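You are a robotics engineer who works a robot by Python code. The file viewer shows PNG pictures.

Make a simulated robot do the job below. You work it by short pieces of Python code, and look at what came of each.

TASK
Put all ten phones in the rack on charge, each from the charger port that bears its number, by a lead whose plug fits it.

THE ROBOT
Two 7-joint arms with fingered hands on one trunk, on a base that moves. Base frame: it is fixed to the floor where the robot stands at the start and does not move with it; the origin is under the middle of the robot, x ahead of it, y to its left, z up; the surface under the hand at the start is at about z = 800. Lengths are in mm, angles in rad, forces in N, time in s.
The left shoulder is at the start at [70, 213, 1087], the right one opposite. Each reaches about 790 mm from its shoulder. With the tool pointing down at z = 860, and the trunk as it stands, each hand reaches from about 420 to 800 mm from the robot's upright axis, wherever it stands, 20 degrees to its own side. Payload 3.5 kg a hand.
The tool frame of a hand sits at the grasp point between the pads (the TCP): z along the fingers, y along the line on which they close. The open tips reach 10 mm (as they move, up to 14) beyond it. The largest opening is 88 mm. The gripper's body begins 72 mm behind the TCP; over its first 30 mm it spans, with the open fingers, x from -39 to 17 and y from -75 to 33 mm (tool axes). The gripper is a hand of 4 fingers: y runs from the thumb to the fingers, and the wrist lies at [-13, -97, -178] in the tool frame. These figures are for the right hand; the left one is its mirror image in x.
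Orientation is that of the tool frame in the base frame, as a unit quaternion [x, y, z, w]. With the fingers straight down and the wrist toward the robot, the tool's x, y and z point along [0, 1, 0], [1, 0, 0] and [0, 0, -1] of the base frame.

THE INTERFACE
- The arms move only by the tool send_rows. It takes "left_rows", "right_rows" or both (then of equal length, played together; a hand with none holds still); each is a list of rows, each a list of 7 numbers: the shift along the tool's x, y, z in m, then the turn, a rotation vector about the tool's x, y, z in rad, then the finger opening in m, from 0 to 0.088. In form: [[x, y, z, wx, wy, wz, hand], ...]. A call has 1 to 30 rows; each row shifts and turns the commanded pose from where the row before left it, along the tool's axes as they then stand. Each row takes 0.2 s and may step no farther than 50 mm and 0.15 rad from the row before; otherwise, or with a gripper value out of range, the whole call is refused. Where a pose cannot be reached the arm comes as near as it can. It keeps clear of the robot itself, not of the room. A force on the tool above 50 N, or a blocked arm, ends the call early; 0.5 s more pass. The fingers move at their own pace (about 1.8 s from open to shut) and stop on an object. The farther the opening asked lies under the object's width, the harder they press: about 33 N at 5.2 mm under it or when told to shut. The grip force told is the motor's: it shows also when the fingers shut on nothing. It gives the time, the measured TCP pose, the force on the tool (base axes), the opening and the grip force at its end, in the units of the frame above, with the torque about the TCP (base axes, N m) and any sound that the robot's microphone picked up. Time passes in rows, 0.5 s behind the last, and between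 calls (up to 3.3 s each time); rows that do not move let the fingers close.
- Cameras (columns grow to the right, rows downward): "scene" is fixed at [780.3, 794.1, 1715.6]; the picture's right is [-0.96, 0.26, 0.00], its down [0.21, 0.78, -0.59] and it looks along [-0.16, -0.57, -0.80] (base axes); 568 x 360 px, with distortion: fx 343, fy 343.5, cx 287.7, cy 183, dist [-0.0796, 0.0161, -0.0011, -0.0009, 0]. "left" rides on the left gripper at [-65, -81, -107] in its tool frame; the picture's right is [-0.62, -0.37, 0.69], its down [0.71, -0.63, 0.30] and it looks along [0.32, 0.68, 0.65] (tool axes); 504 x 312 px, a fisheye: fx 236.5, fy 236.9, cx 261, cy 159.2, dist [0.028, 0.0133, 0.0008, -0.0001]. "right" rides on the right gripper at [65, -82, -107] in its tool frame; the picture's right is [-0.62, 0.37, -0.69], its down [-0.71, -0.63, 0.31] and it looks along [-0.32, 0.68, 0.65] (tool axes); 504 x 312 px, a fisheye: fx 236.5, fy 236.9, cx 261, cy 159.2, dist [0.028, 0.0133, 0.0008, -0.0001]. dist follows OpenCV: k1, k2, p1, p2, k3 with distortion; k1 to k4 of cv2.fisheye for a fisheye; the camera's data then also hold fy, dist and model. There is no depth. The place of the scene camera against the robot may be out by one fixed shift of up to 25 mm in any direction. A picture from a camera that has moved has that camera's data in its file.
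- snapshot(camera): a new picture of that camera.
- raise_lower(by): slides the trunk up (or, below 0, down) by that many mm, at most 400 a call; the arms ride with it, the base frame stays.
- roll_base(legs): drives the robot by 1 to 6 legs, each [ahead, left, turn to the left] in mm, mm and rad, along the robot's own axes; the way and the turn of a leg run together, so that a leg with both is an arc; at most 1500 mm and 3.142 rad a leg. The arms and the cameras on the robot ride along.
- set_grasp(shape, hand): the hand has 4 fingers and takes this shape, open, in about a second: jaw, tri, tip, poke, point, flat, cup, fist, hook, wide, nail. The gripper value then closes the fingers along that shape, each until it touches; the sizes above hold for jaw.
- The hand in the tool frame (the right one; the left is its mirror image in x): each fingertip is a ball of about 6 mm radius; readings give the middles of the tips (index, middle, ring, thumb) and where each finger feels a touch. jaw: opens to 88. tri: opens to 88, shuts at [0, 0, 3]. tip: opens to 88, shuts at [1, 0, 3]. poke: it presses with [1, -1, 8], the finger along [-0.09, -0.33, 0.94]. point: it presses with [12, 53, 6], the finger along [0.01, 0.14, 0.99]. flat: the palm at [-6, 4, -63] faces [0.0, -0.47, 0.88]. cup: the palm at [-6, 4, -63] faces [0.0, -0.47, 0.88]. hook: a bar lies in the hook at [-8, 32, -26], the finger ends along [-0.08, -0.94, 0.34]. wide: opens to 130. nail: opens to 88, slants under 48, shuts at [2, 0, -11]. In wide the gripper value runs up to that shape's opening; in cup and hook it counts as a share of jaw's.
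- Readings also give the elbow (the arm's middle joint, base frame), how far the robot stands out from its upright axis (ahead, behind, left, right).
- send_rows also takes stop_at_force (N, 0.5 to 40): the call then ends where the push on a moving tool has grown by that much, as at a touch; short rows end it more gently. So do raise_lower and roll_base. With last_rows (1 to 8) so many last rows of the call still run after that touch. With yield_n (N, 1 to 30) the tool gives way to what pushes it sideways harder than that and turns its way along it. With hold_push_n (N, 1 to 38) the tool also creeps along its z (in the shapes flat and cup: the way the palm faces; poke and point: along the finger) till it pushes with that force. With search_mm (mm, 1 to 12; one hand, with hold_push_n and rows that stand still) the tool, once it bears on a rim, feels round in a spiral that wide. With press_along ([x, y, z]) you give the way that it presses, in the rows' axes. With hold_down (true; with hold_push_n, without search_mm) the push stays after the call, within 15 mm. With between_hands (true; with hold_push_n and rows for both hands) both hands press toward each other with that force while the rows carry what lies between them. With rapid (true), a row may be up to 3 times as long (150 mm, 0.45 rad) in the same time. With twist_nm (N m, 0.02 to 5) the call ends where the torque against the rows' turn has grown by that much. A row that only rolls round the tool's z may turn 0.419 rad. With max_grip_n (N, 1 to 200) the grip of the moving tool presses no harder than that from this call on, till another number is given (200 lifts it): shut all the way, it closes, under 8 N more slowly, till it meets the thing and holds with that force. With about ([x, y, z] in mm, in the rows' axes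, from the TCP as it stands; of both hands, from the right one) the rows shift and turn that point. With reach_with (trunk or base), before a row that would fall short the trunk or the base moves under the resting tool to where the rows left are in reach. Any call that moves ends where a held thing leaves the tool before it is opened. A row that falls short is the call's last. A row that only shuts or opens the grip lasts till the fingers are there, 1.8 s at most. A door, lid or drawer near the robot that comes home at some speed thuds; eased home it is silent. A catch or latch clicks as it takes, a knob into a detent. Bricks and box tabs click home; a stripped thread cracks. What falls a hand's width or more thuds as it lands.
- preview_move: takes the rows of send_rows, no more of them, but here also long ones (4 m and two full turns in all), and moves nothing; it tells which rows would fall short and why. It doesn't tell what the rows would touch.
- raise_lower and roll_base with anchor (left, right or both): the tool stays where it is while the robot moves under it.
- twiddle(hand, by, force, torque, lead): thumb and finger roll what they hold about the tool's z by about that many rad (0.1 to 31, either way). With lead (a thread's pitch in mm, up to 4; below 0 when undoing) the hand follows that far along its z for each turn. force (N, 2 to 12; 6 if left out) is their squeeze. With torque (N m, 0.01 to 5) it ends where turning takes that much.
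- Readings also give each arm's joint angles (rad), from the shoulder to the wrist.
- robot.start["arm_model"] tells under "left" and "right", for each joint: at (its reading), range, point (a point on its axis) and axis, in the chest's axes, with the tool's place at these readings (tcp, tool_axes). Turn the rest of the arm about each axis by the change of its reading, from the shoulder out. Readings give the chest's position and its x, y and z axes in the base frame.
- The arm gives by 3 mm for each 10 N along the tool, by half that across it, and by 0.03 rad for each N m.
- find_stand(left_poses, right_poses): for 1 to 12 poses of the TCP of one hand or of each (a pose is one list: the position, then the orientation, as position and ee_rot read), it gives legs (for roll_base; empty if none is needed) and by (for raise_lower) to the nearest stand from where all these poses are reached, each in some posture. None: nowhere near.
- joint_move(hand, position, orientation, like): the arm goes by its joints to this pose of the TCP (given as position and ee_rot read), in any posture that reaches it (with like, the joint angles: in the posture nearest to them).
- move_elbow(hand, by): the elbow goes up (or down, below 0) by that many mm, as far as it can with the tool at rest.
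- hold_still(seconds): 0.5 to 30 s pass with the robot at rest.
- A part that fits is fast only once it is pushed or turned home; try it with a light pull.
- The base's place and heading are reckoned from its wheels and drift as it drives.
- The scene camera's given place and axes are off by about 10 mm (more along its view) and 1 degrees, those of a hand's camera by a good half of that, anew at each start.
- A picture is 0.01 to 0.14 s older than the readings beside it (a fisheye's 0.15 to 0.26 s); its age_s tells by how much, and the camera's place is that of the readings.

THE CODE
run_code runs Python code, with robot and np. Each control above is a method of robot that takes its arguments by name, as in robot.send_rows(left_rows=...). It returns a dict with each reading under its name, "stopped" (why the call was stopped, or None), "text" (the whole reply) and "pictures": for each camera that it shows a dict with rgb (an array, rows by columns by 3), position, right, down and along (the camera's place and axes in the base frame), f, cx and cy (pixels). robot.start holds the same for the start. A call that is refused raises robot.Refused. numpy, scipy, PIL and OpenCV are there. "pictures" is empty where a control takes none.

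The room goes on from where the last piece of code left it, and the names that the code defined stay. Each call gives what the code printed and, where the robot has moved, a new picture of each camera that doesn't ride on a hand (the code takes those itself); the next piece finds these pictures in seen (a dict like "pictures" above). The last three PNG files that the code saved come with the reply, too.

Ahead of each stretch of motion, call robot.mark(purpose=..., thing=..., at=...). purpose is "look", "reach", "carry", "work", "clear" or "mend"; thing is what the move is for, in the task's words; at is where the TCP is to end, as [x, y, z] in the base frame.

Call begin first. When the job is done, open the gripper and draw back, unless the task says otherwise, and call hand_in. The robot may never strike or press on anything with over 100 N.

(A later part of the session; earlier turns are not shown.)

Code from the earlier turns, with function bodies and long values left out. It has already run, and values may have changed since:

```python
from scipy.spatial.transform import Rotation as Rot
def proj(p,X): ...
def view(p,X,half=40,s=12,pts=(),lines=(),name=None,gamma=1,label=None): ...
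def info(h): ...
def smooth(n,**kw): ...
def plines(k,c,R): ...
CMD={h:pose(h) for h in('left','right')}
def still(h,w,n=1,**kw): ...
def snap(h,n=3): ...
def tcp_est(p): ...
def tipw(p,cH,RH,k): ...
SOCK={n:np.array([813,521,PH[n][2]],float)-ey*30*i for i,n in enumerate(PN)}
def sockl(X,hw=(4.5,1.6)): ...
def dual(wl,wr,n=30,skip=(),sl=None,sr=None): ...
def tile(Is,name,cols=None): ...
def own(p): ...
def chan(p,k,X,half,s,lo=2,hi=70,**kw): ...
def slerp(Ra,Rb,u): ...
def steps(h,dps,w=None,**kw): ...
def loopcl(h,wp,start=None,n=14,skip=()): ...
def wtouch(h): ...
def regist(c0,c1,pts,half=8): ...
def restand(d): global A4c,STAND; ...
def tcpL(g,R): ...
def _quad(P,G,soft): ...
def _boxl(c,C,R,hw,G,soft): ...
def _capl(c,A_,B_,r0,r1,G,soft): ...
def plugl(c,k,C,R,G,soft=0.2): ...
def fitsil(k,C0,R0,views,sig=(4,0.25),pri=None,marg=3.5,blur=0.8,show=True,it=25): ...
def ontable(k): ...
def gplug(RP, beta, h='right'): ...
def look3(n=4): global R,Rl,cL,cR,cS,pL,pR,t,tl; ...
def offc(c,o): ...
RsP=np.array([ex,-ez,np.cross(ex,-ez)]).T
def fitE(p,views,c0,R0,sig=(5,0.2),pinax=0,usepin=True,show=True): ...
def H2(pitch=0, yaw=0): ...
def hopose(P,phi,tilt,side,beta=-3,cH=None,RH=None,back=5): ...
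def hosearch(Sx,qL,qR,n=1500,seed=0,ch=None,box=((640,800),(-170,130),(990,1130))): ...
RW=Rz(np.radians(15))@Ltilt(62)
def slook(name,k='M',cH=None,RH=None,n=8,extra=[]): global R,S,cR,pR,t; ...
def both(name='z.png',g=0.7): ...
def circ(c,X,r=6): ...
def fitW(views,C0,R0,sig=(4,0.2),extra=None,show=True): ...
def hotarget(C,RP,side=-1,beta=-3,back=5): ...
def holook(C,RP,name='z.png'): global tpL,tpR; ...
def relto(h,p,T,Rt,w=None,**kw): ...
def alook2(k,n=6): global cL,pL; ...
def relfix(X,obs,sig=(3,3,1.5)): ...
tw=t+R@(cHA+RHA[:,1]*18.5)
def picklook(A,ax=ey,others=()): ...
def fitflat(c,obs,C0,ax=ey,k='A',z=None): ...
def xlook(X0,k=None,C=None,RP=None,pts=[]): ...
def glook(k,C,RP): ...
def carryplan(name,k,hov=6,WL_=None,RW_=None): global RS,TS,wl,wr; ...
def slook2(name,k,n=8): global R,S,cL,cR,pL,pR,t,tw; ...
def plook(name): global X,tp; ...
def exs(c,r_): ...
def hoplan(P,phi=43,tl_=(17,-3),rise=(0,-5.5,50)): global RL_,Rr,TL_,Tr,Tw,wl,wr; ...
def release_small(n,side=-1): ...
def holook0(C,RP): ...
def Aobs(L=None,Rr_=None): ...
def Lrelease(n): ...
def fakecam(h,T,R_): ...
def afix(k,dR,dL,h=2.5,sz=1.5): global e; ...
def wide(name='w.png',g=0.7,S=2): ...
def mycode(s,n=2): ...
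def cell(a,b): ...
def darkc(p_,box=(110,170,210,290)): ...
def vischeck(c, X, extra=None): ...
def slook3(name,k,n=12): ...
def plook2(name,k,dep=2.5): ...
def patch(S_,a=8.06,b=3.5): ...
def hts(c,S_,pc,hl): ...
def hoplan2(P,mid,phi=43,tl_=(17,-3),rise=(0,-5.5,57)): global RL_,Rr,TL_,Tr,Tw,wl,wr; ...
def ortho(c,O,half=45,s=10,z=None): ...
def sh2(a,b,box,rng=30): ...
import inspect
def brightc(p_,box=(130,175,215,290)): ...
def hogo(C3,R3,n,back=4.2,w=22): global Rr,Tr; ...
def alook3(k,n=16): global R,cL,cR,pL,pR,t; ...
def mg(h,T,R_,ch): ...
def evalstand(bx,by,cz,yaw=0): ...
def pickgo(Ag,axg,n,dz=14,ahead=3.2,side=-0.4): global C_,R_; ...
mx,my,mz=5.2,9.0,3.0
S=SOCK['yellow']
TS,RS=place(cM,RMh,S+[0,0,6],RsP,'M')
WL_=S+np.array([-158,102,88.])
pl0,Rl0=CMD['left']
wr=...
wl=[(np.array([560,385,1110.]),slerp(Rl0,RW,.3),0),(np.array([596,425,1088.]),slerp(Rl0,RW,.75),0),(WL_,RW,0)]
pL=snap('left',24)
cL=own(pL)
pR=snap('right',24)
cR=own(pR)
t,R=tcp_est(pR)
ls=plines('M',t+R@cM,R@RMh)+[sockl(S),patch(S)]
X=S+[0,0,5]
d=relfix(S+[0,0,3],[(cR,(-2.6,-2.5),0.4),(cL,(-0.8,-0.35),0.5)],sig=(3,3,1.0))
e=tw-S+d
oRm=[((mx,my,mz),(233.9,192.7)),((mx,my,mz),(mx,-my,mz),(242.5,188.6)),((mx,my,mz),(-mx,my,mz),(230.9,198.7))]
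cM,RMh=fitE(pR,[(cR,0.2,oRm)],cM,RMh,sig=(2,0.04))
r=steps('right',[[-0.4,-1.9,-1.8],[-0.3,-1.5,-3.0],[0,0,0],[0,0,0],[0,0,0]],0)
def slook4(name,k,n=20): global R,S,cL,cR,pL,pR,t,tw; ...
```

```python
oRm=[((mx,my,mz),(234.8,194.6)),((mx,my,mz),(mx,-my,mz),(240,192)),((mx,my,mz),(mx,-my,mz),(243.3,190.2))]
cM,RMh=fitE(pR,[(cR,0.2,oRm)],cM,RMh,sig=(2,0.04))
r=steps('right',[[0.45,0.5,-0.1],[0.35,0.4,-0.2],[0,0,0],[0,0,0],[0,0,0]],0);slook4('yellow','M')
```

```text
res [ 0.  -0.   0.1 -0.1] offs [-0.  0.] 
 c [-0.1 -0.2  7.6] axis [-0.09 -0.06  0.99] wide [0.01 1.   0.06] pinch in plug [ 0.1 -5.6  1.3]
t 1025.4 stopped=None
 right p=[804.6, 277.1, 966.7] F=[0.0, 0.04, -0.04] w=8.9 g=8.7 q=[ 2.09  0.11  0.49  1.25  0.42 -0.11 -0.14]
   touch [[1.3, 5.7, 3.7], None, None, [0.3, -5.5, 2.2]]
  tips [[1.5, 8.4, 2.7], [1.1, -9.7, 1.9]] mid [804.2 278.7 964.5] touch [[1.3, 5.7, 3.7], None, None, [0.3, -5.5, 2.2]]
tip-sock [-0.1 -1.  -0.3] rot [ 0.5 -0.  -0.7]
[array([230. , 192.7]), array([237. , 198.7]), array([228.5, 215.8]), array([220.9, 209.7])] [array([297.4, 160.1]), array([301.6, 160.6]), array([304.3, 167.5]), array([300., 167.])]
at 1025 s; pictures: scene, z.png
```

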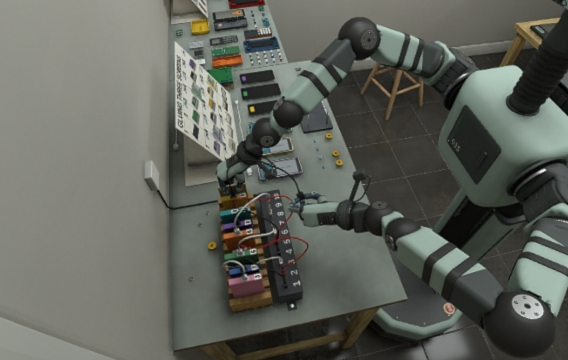

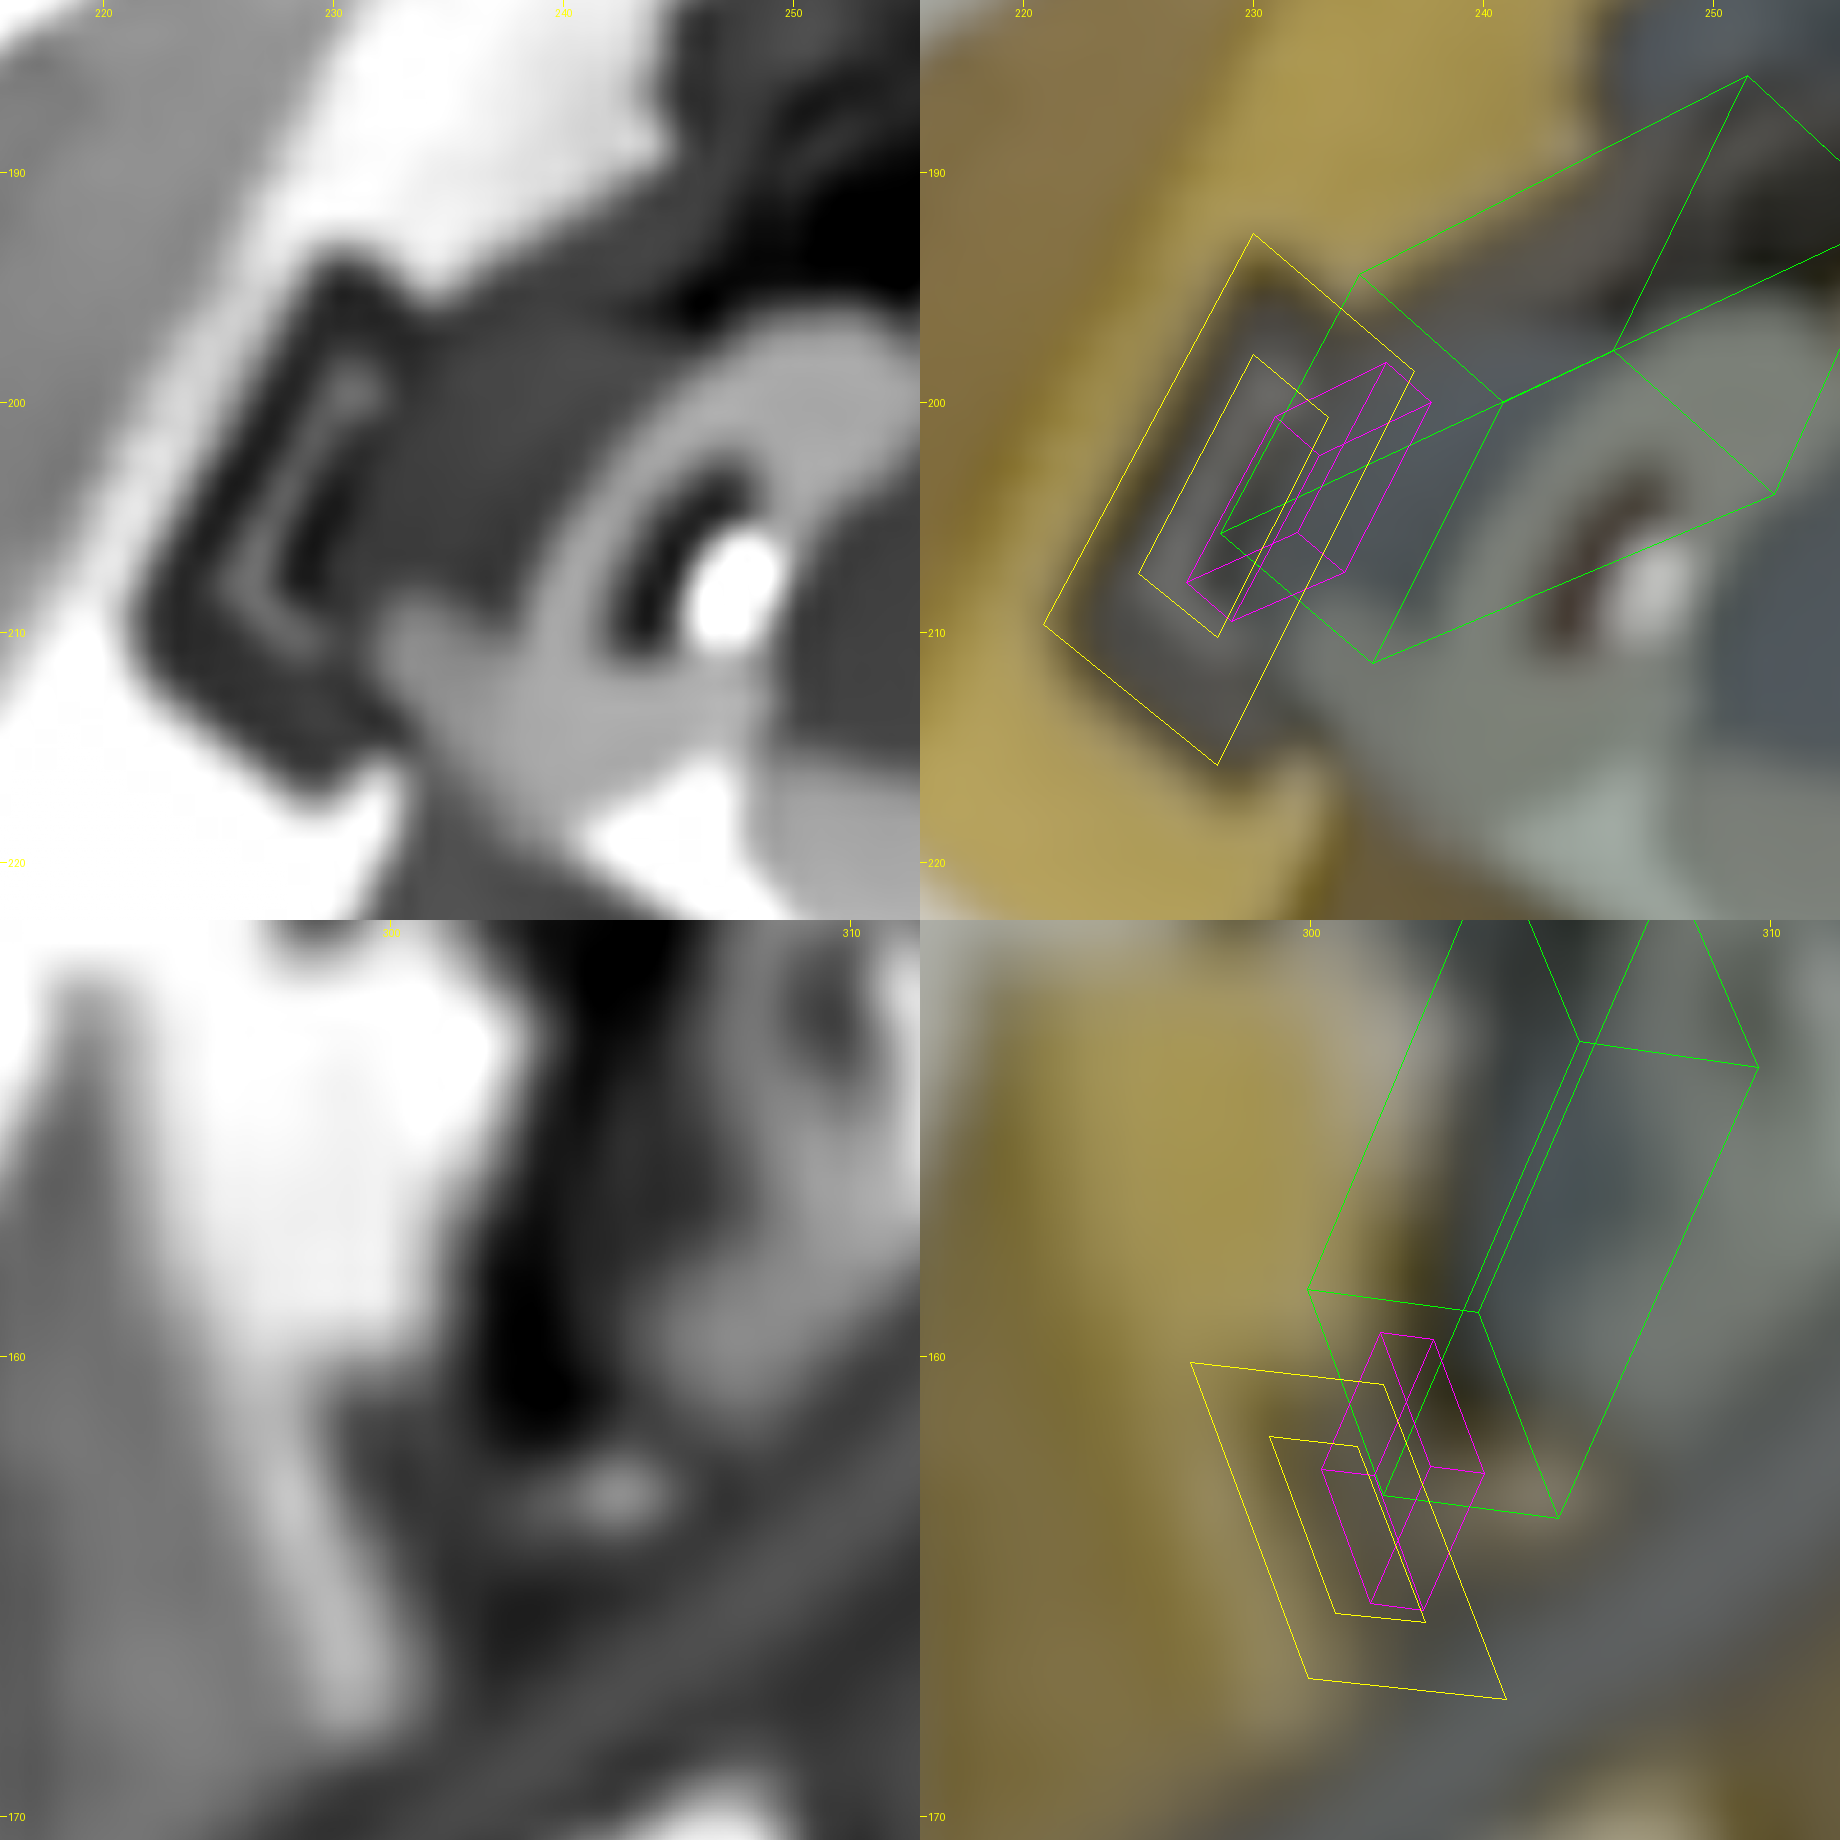

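```python
r=steps('right',[[0.8,0.2,-0.5],[0.1,0,-1.2]]+[[0,0,-1.5]]*4,0,stop_at_force=3.0,max_grip_n=10);print(r.get('heard'));r=still('right',0,2);slook4('yellow','M');print(r['right_contact_force'],CMD['right'][0])
```

```text
t 1027.1 stopped=stopped in row 6 (right hand): the force on the tool changed by as much as was asked; the commanded pose now lies on the row's line, as far along as the tool got
 right p=[805.1, 277.8, 963.5] F=[0.5, -0.4, 1.1] w=8.0 g=10.0 q=[ 2.08  0.11  0.48  1.24  0.42 -0.11 -0.14]
   touch [[1.1, 4.6, 2.3], None, None, [-0.3, -5.5, 3.2]]
  tips [[1.5, 8.4, 2.7], [-0.6, -10.1, 2.1]] mid [804.4 278.5 961.1] touch [[1.1, 4.6, 2.3], None, None, [-0.3, -5.5, 3.2]]
None
tip-sock [ 1.  -1.  -2.4] rot [ 0.5  0.  -0.7]
[array([231.2, 192.9]), array([238.2, 199. ]), array([229.6, 216.4]), array([222. , 210.1])] [array([297.4, 160.1]), array([301.6, 160.6]), array([304.2, 167.4]), array([299.9, 167. ])]
[-0.3, 1.2, 1.7] [805.1 277.8 963.5]
at 1028 s; pictures: scene, z.png
```

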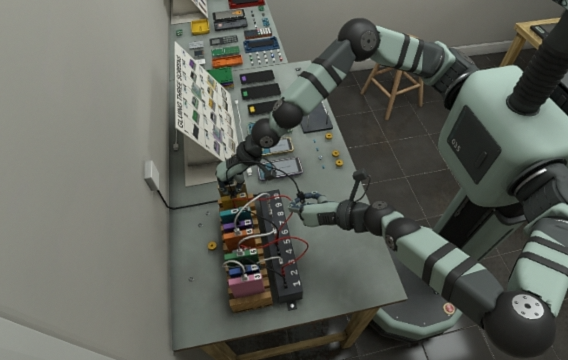

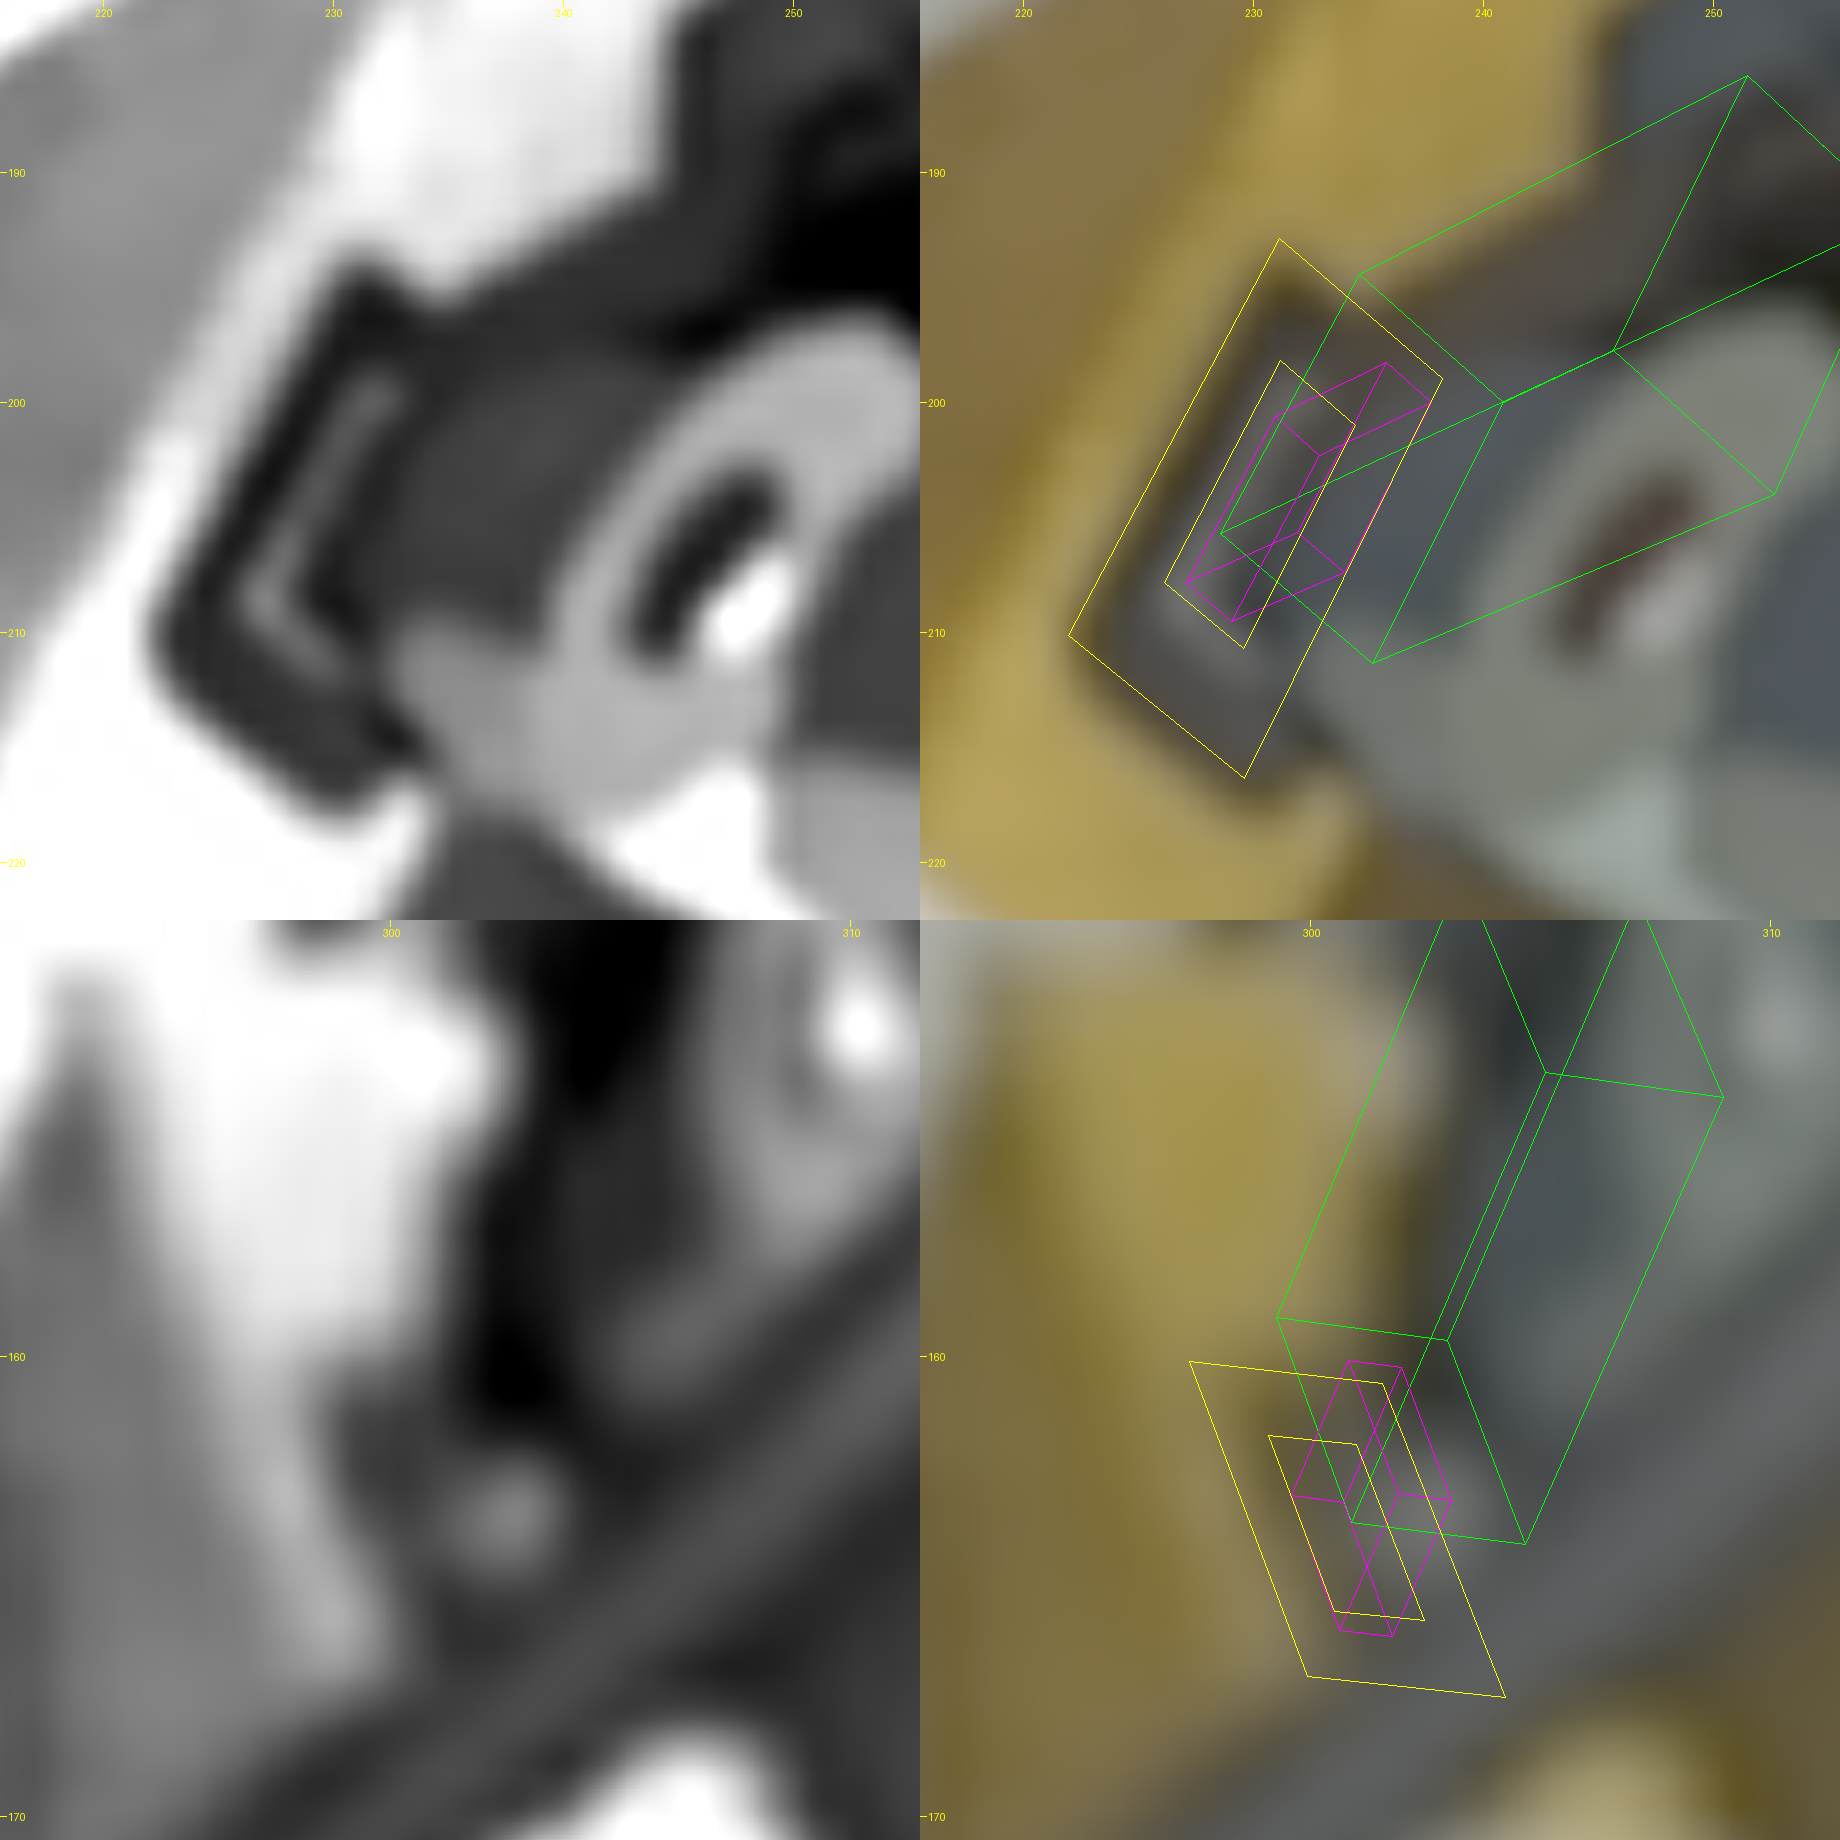

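```python
r=steps('right',[[-0.2,0,-2],[-0.1,0,-2]]+[[0,0,0]]*3,0,max_grip_n=11);print(r.get('heard'));slook4('yellow','M');print(r['right_contact_force'],CMD['right'][0])
```

```text
t 1028.7 stopped=None
 right p=[804.4, 277.2, 962.5] F=[-0.56, -0.09, 4.97] w=8.1 g=11.3 q=[ 2.08  0.11  0.48  1.24  0.42 -0.1  -0.14]
   touch [[2.4, 4.7, 2.9], None, None, [-0.2, -5.4, 1.8]]
  tips [[3.3, 7.5, 3.0], [-0.6, -8.9, 2.0]] mid [804.  278.8 960.1] touch [[2.4, 4.7, 2.9], None, None, [-0.2, -5.4, 1.8]]
None
tip-sock [-0.1 -1.1 -3.8] rot [ 0.5 -0.1 -0.8]
[array([232.8, 191. ]), array([239.9, 197.1]), array([231.4, 214.5]), array([223.7, 208.2])] [array([298.2, 160. ]), array([302.3, 160.5]), array([305. , 167.3]), array([300.7, 166.9])]
[-0.6, -1.6, 4.6] [804.8 277.8 959.5]
at 1029 s; pictures: scene, z.png
```

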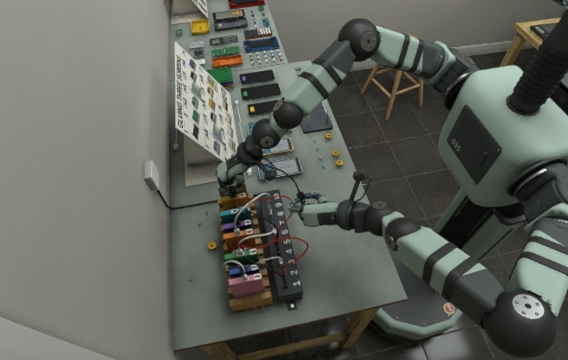

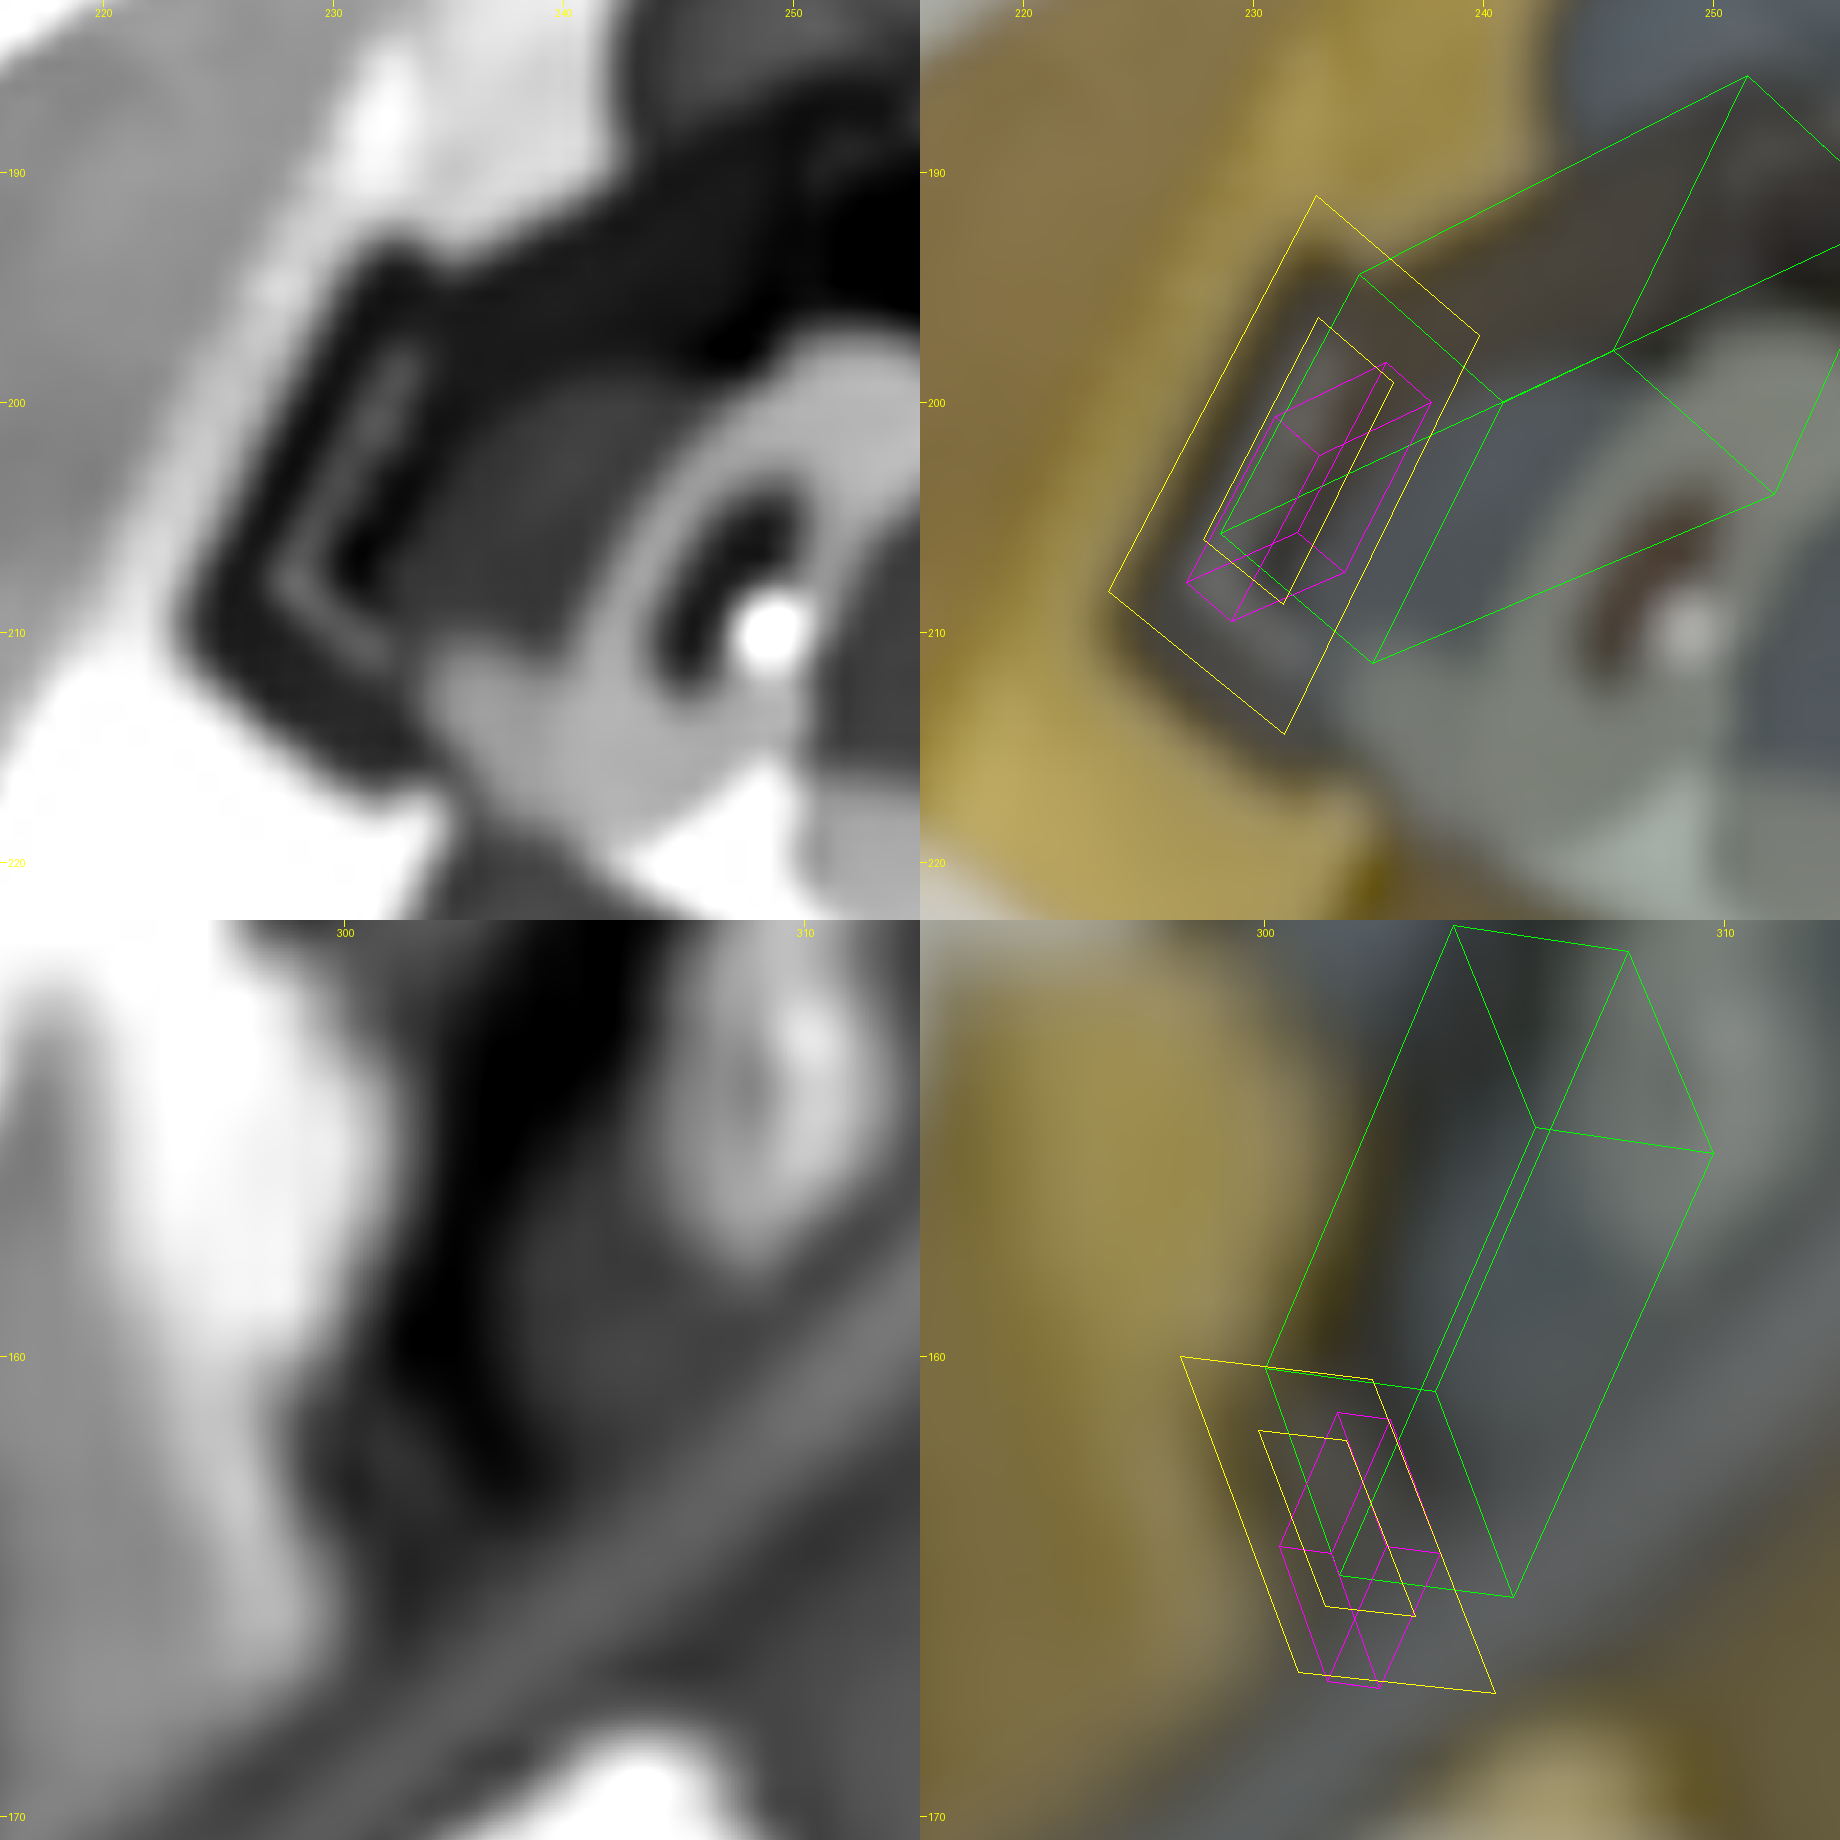

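```python
r=steps('right',[[0,-0.15,-1.8]]*3+[[0,0,0]]*3,0,max_grip_n=12);print(r.get('heard'));slook4('yellow','M');print(r['right_contact_force'],CMD['right'][0])
```

```text
t 1030.0 stopped=None
 right p=[804.9, 277.2, 960.4] F=[-1.32, 0.31, 9.71] w=8.1 g=11.4 q=[ 2.07  0.11  0.48  1.23  0.41 -0.1  -0.14]
   touch [[1.9, 5.7, 2.7], None, None, [2.6, -5.3, 1.0]]
  tips [[1.9, 9.4, 3.1], [1.4, -9.0, 1.5]] mid [805.4 279.  958.3] touch [[1.9, 5.7, 2.7], None, None, [2.6, -5.3, 1.0]]
None
tip-sock [ 0.8 -1.3 -6.2] rot [ 0.6 -0.4 -0.7]
[array([234.1, 190.7]), array([241.3, 196.9]), array([232.8, 214.5]), array([225. , 208.2])] [array([298.5, 160.1]), array([302.7, 160.6]), array([305.4, 167.4]), array([301.1, 167. ])]
[-0.8, -0.2, 9.3] [804.8  277.35 954.1 ]
at 1030 s; pictures: scene, z.png
```

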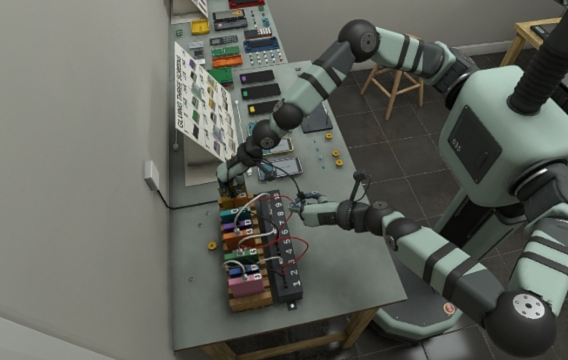

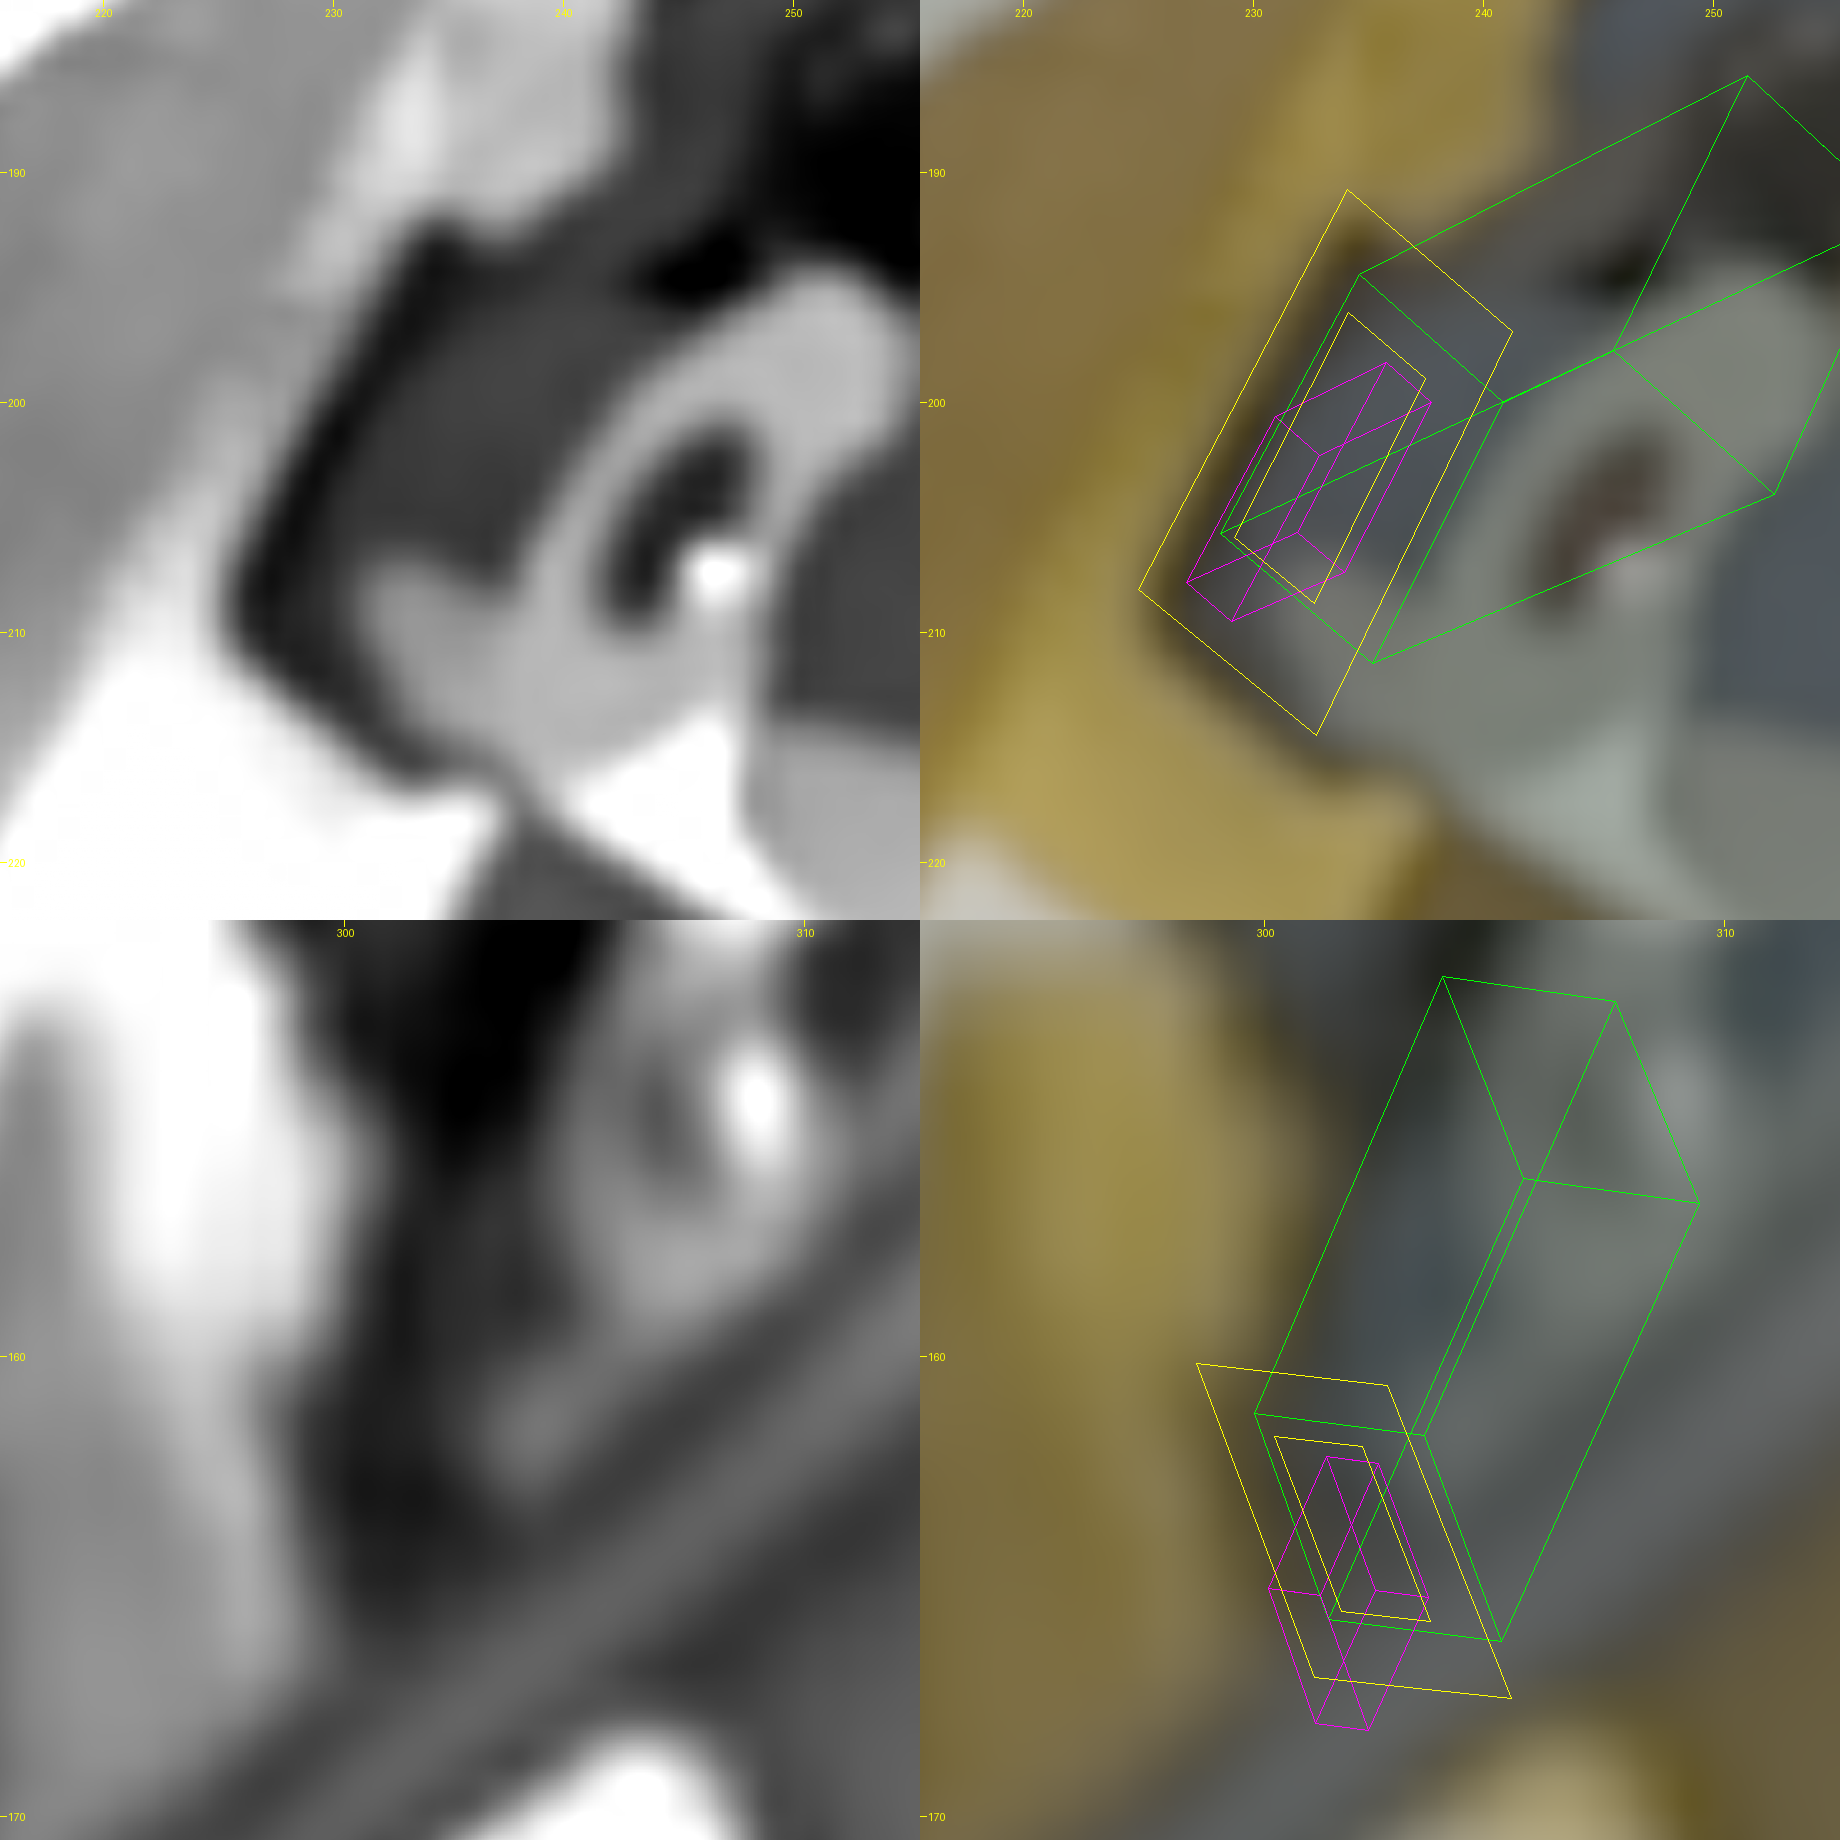

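```python
r=steps('right',[[0,-0.3,-1.6]]*2+[[0,0,0]]*3,0,max_grip_n=14);print(r.get('heard'));plook2('yellow','M',5.8);print(r['right_contact_force'],CMD['right'][0])
```

```text
t 1031.1 stopped=None
 right p=[806.0, 277.5, 959.4] F=[-1.57, 0.04, 12.2] w=8.5 g=14.0 q=[ 2.06  0.1   0.48  1.23  0.41 -0.1  -0.14]
   touch [[1.0, 5.4, 1.8], None, None, [1.9, -5.3, 2.6]]
  tips [[0.9, 8.0, 3.0], [1.4, -9.0, 1.5]] mid [805.7 278.9 957.2] touch [[1.0, 5.4, 1.8], None, None, [1.9, -5.3, 2.6]]
None
[array([ 9.5, -1.5, 13. ]), array([-7.5,  0.1, 13.5])]
[-2.4, 0.0, 12.4] [804.8  276.75 950.9 ]
at 1031 s; pictures: scene, z.png
```

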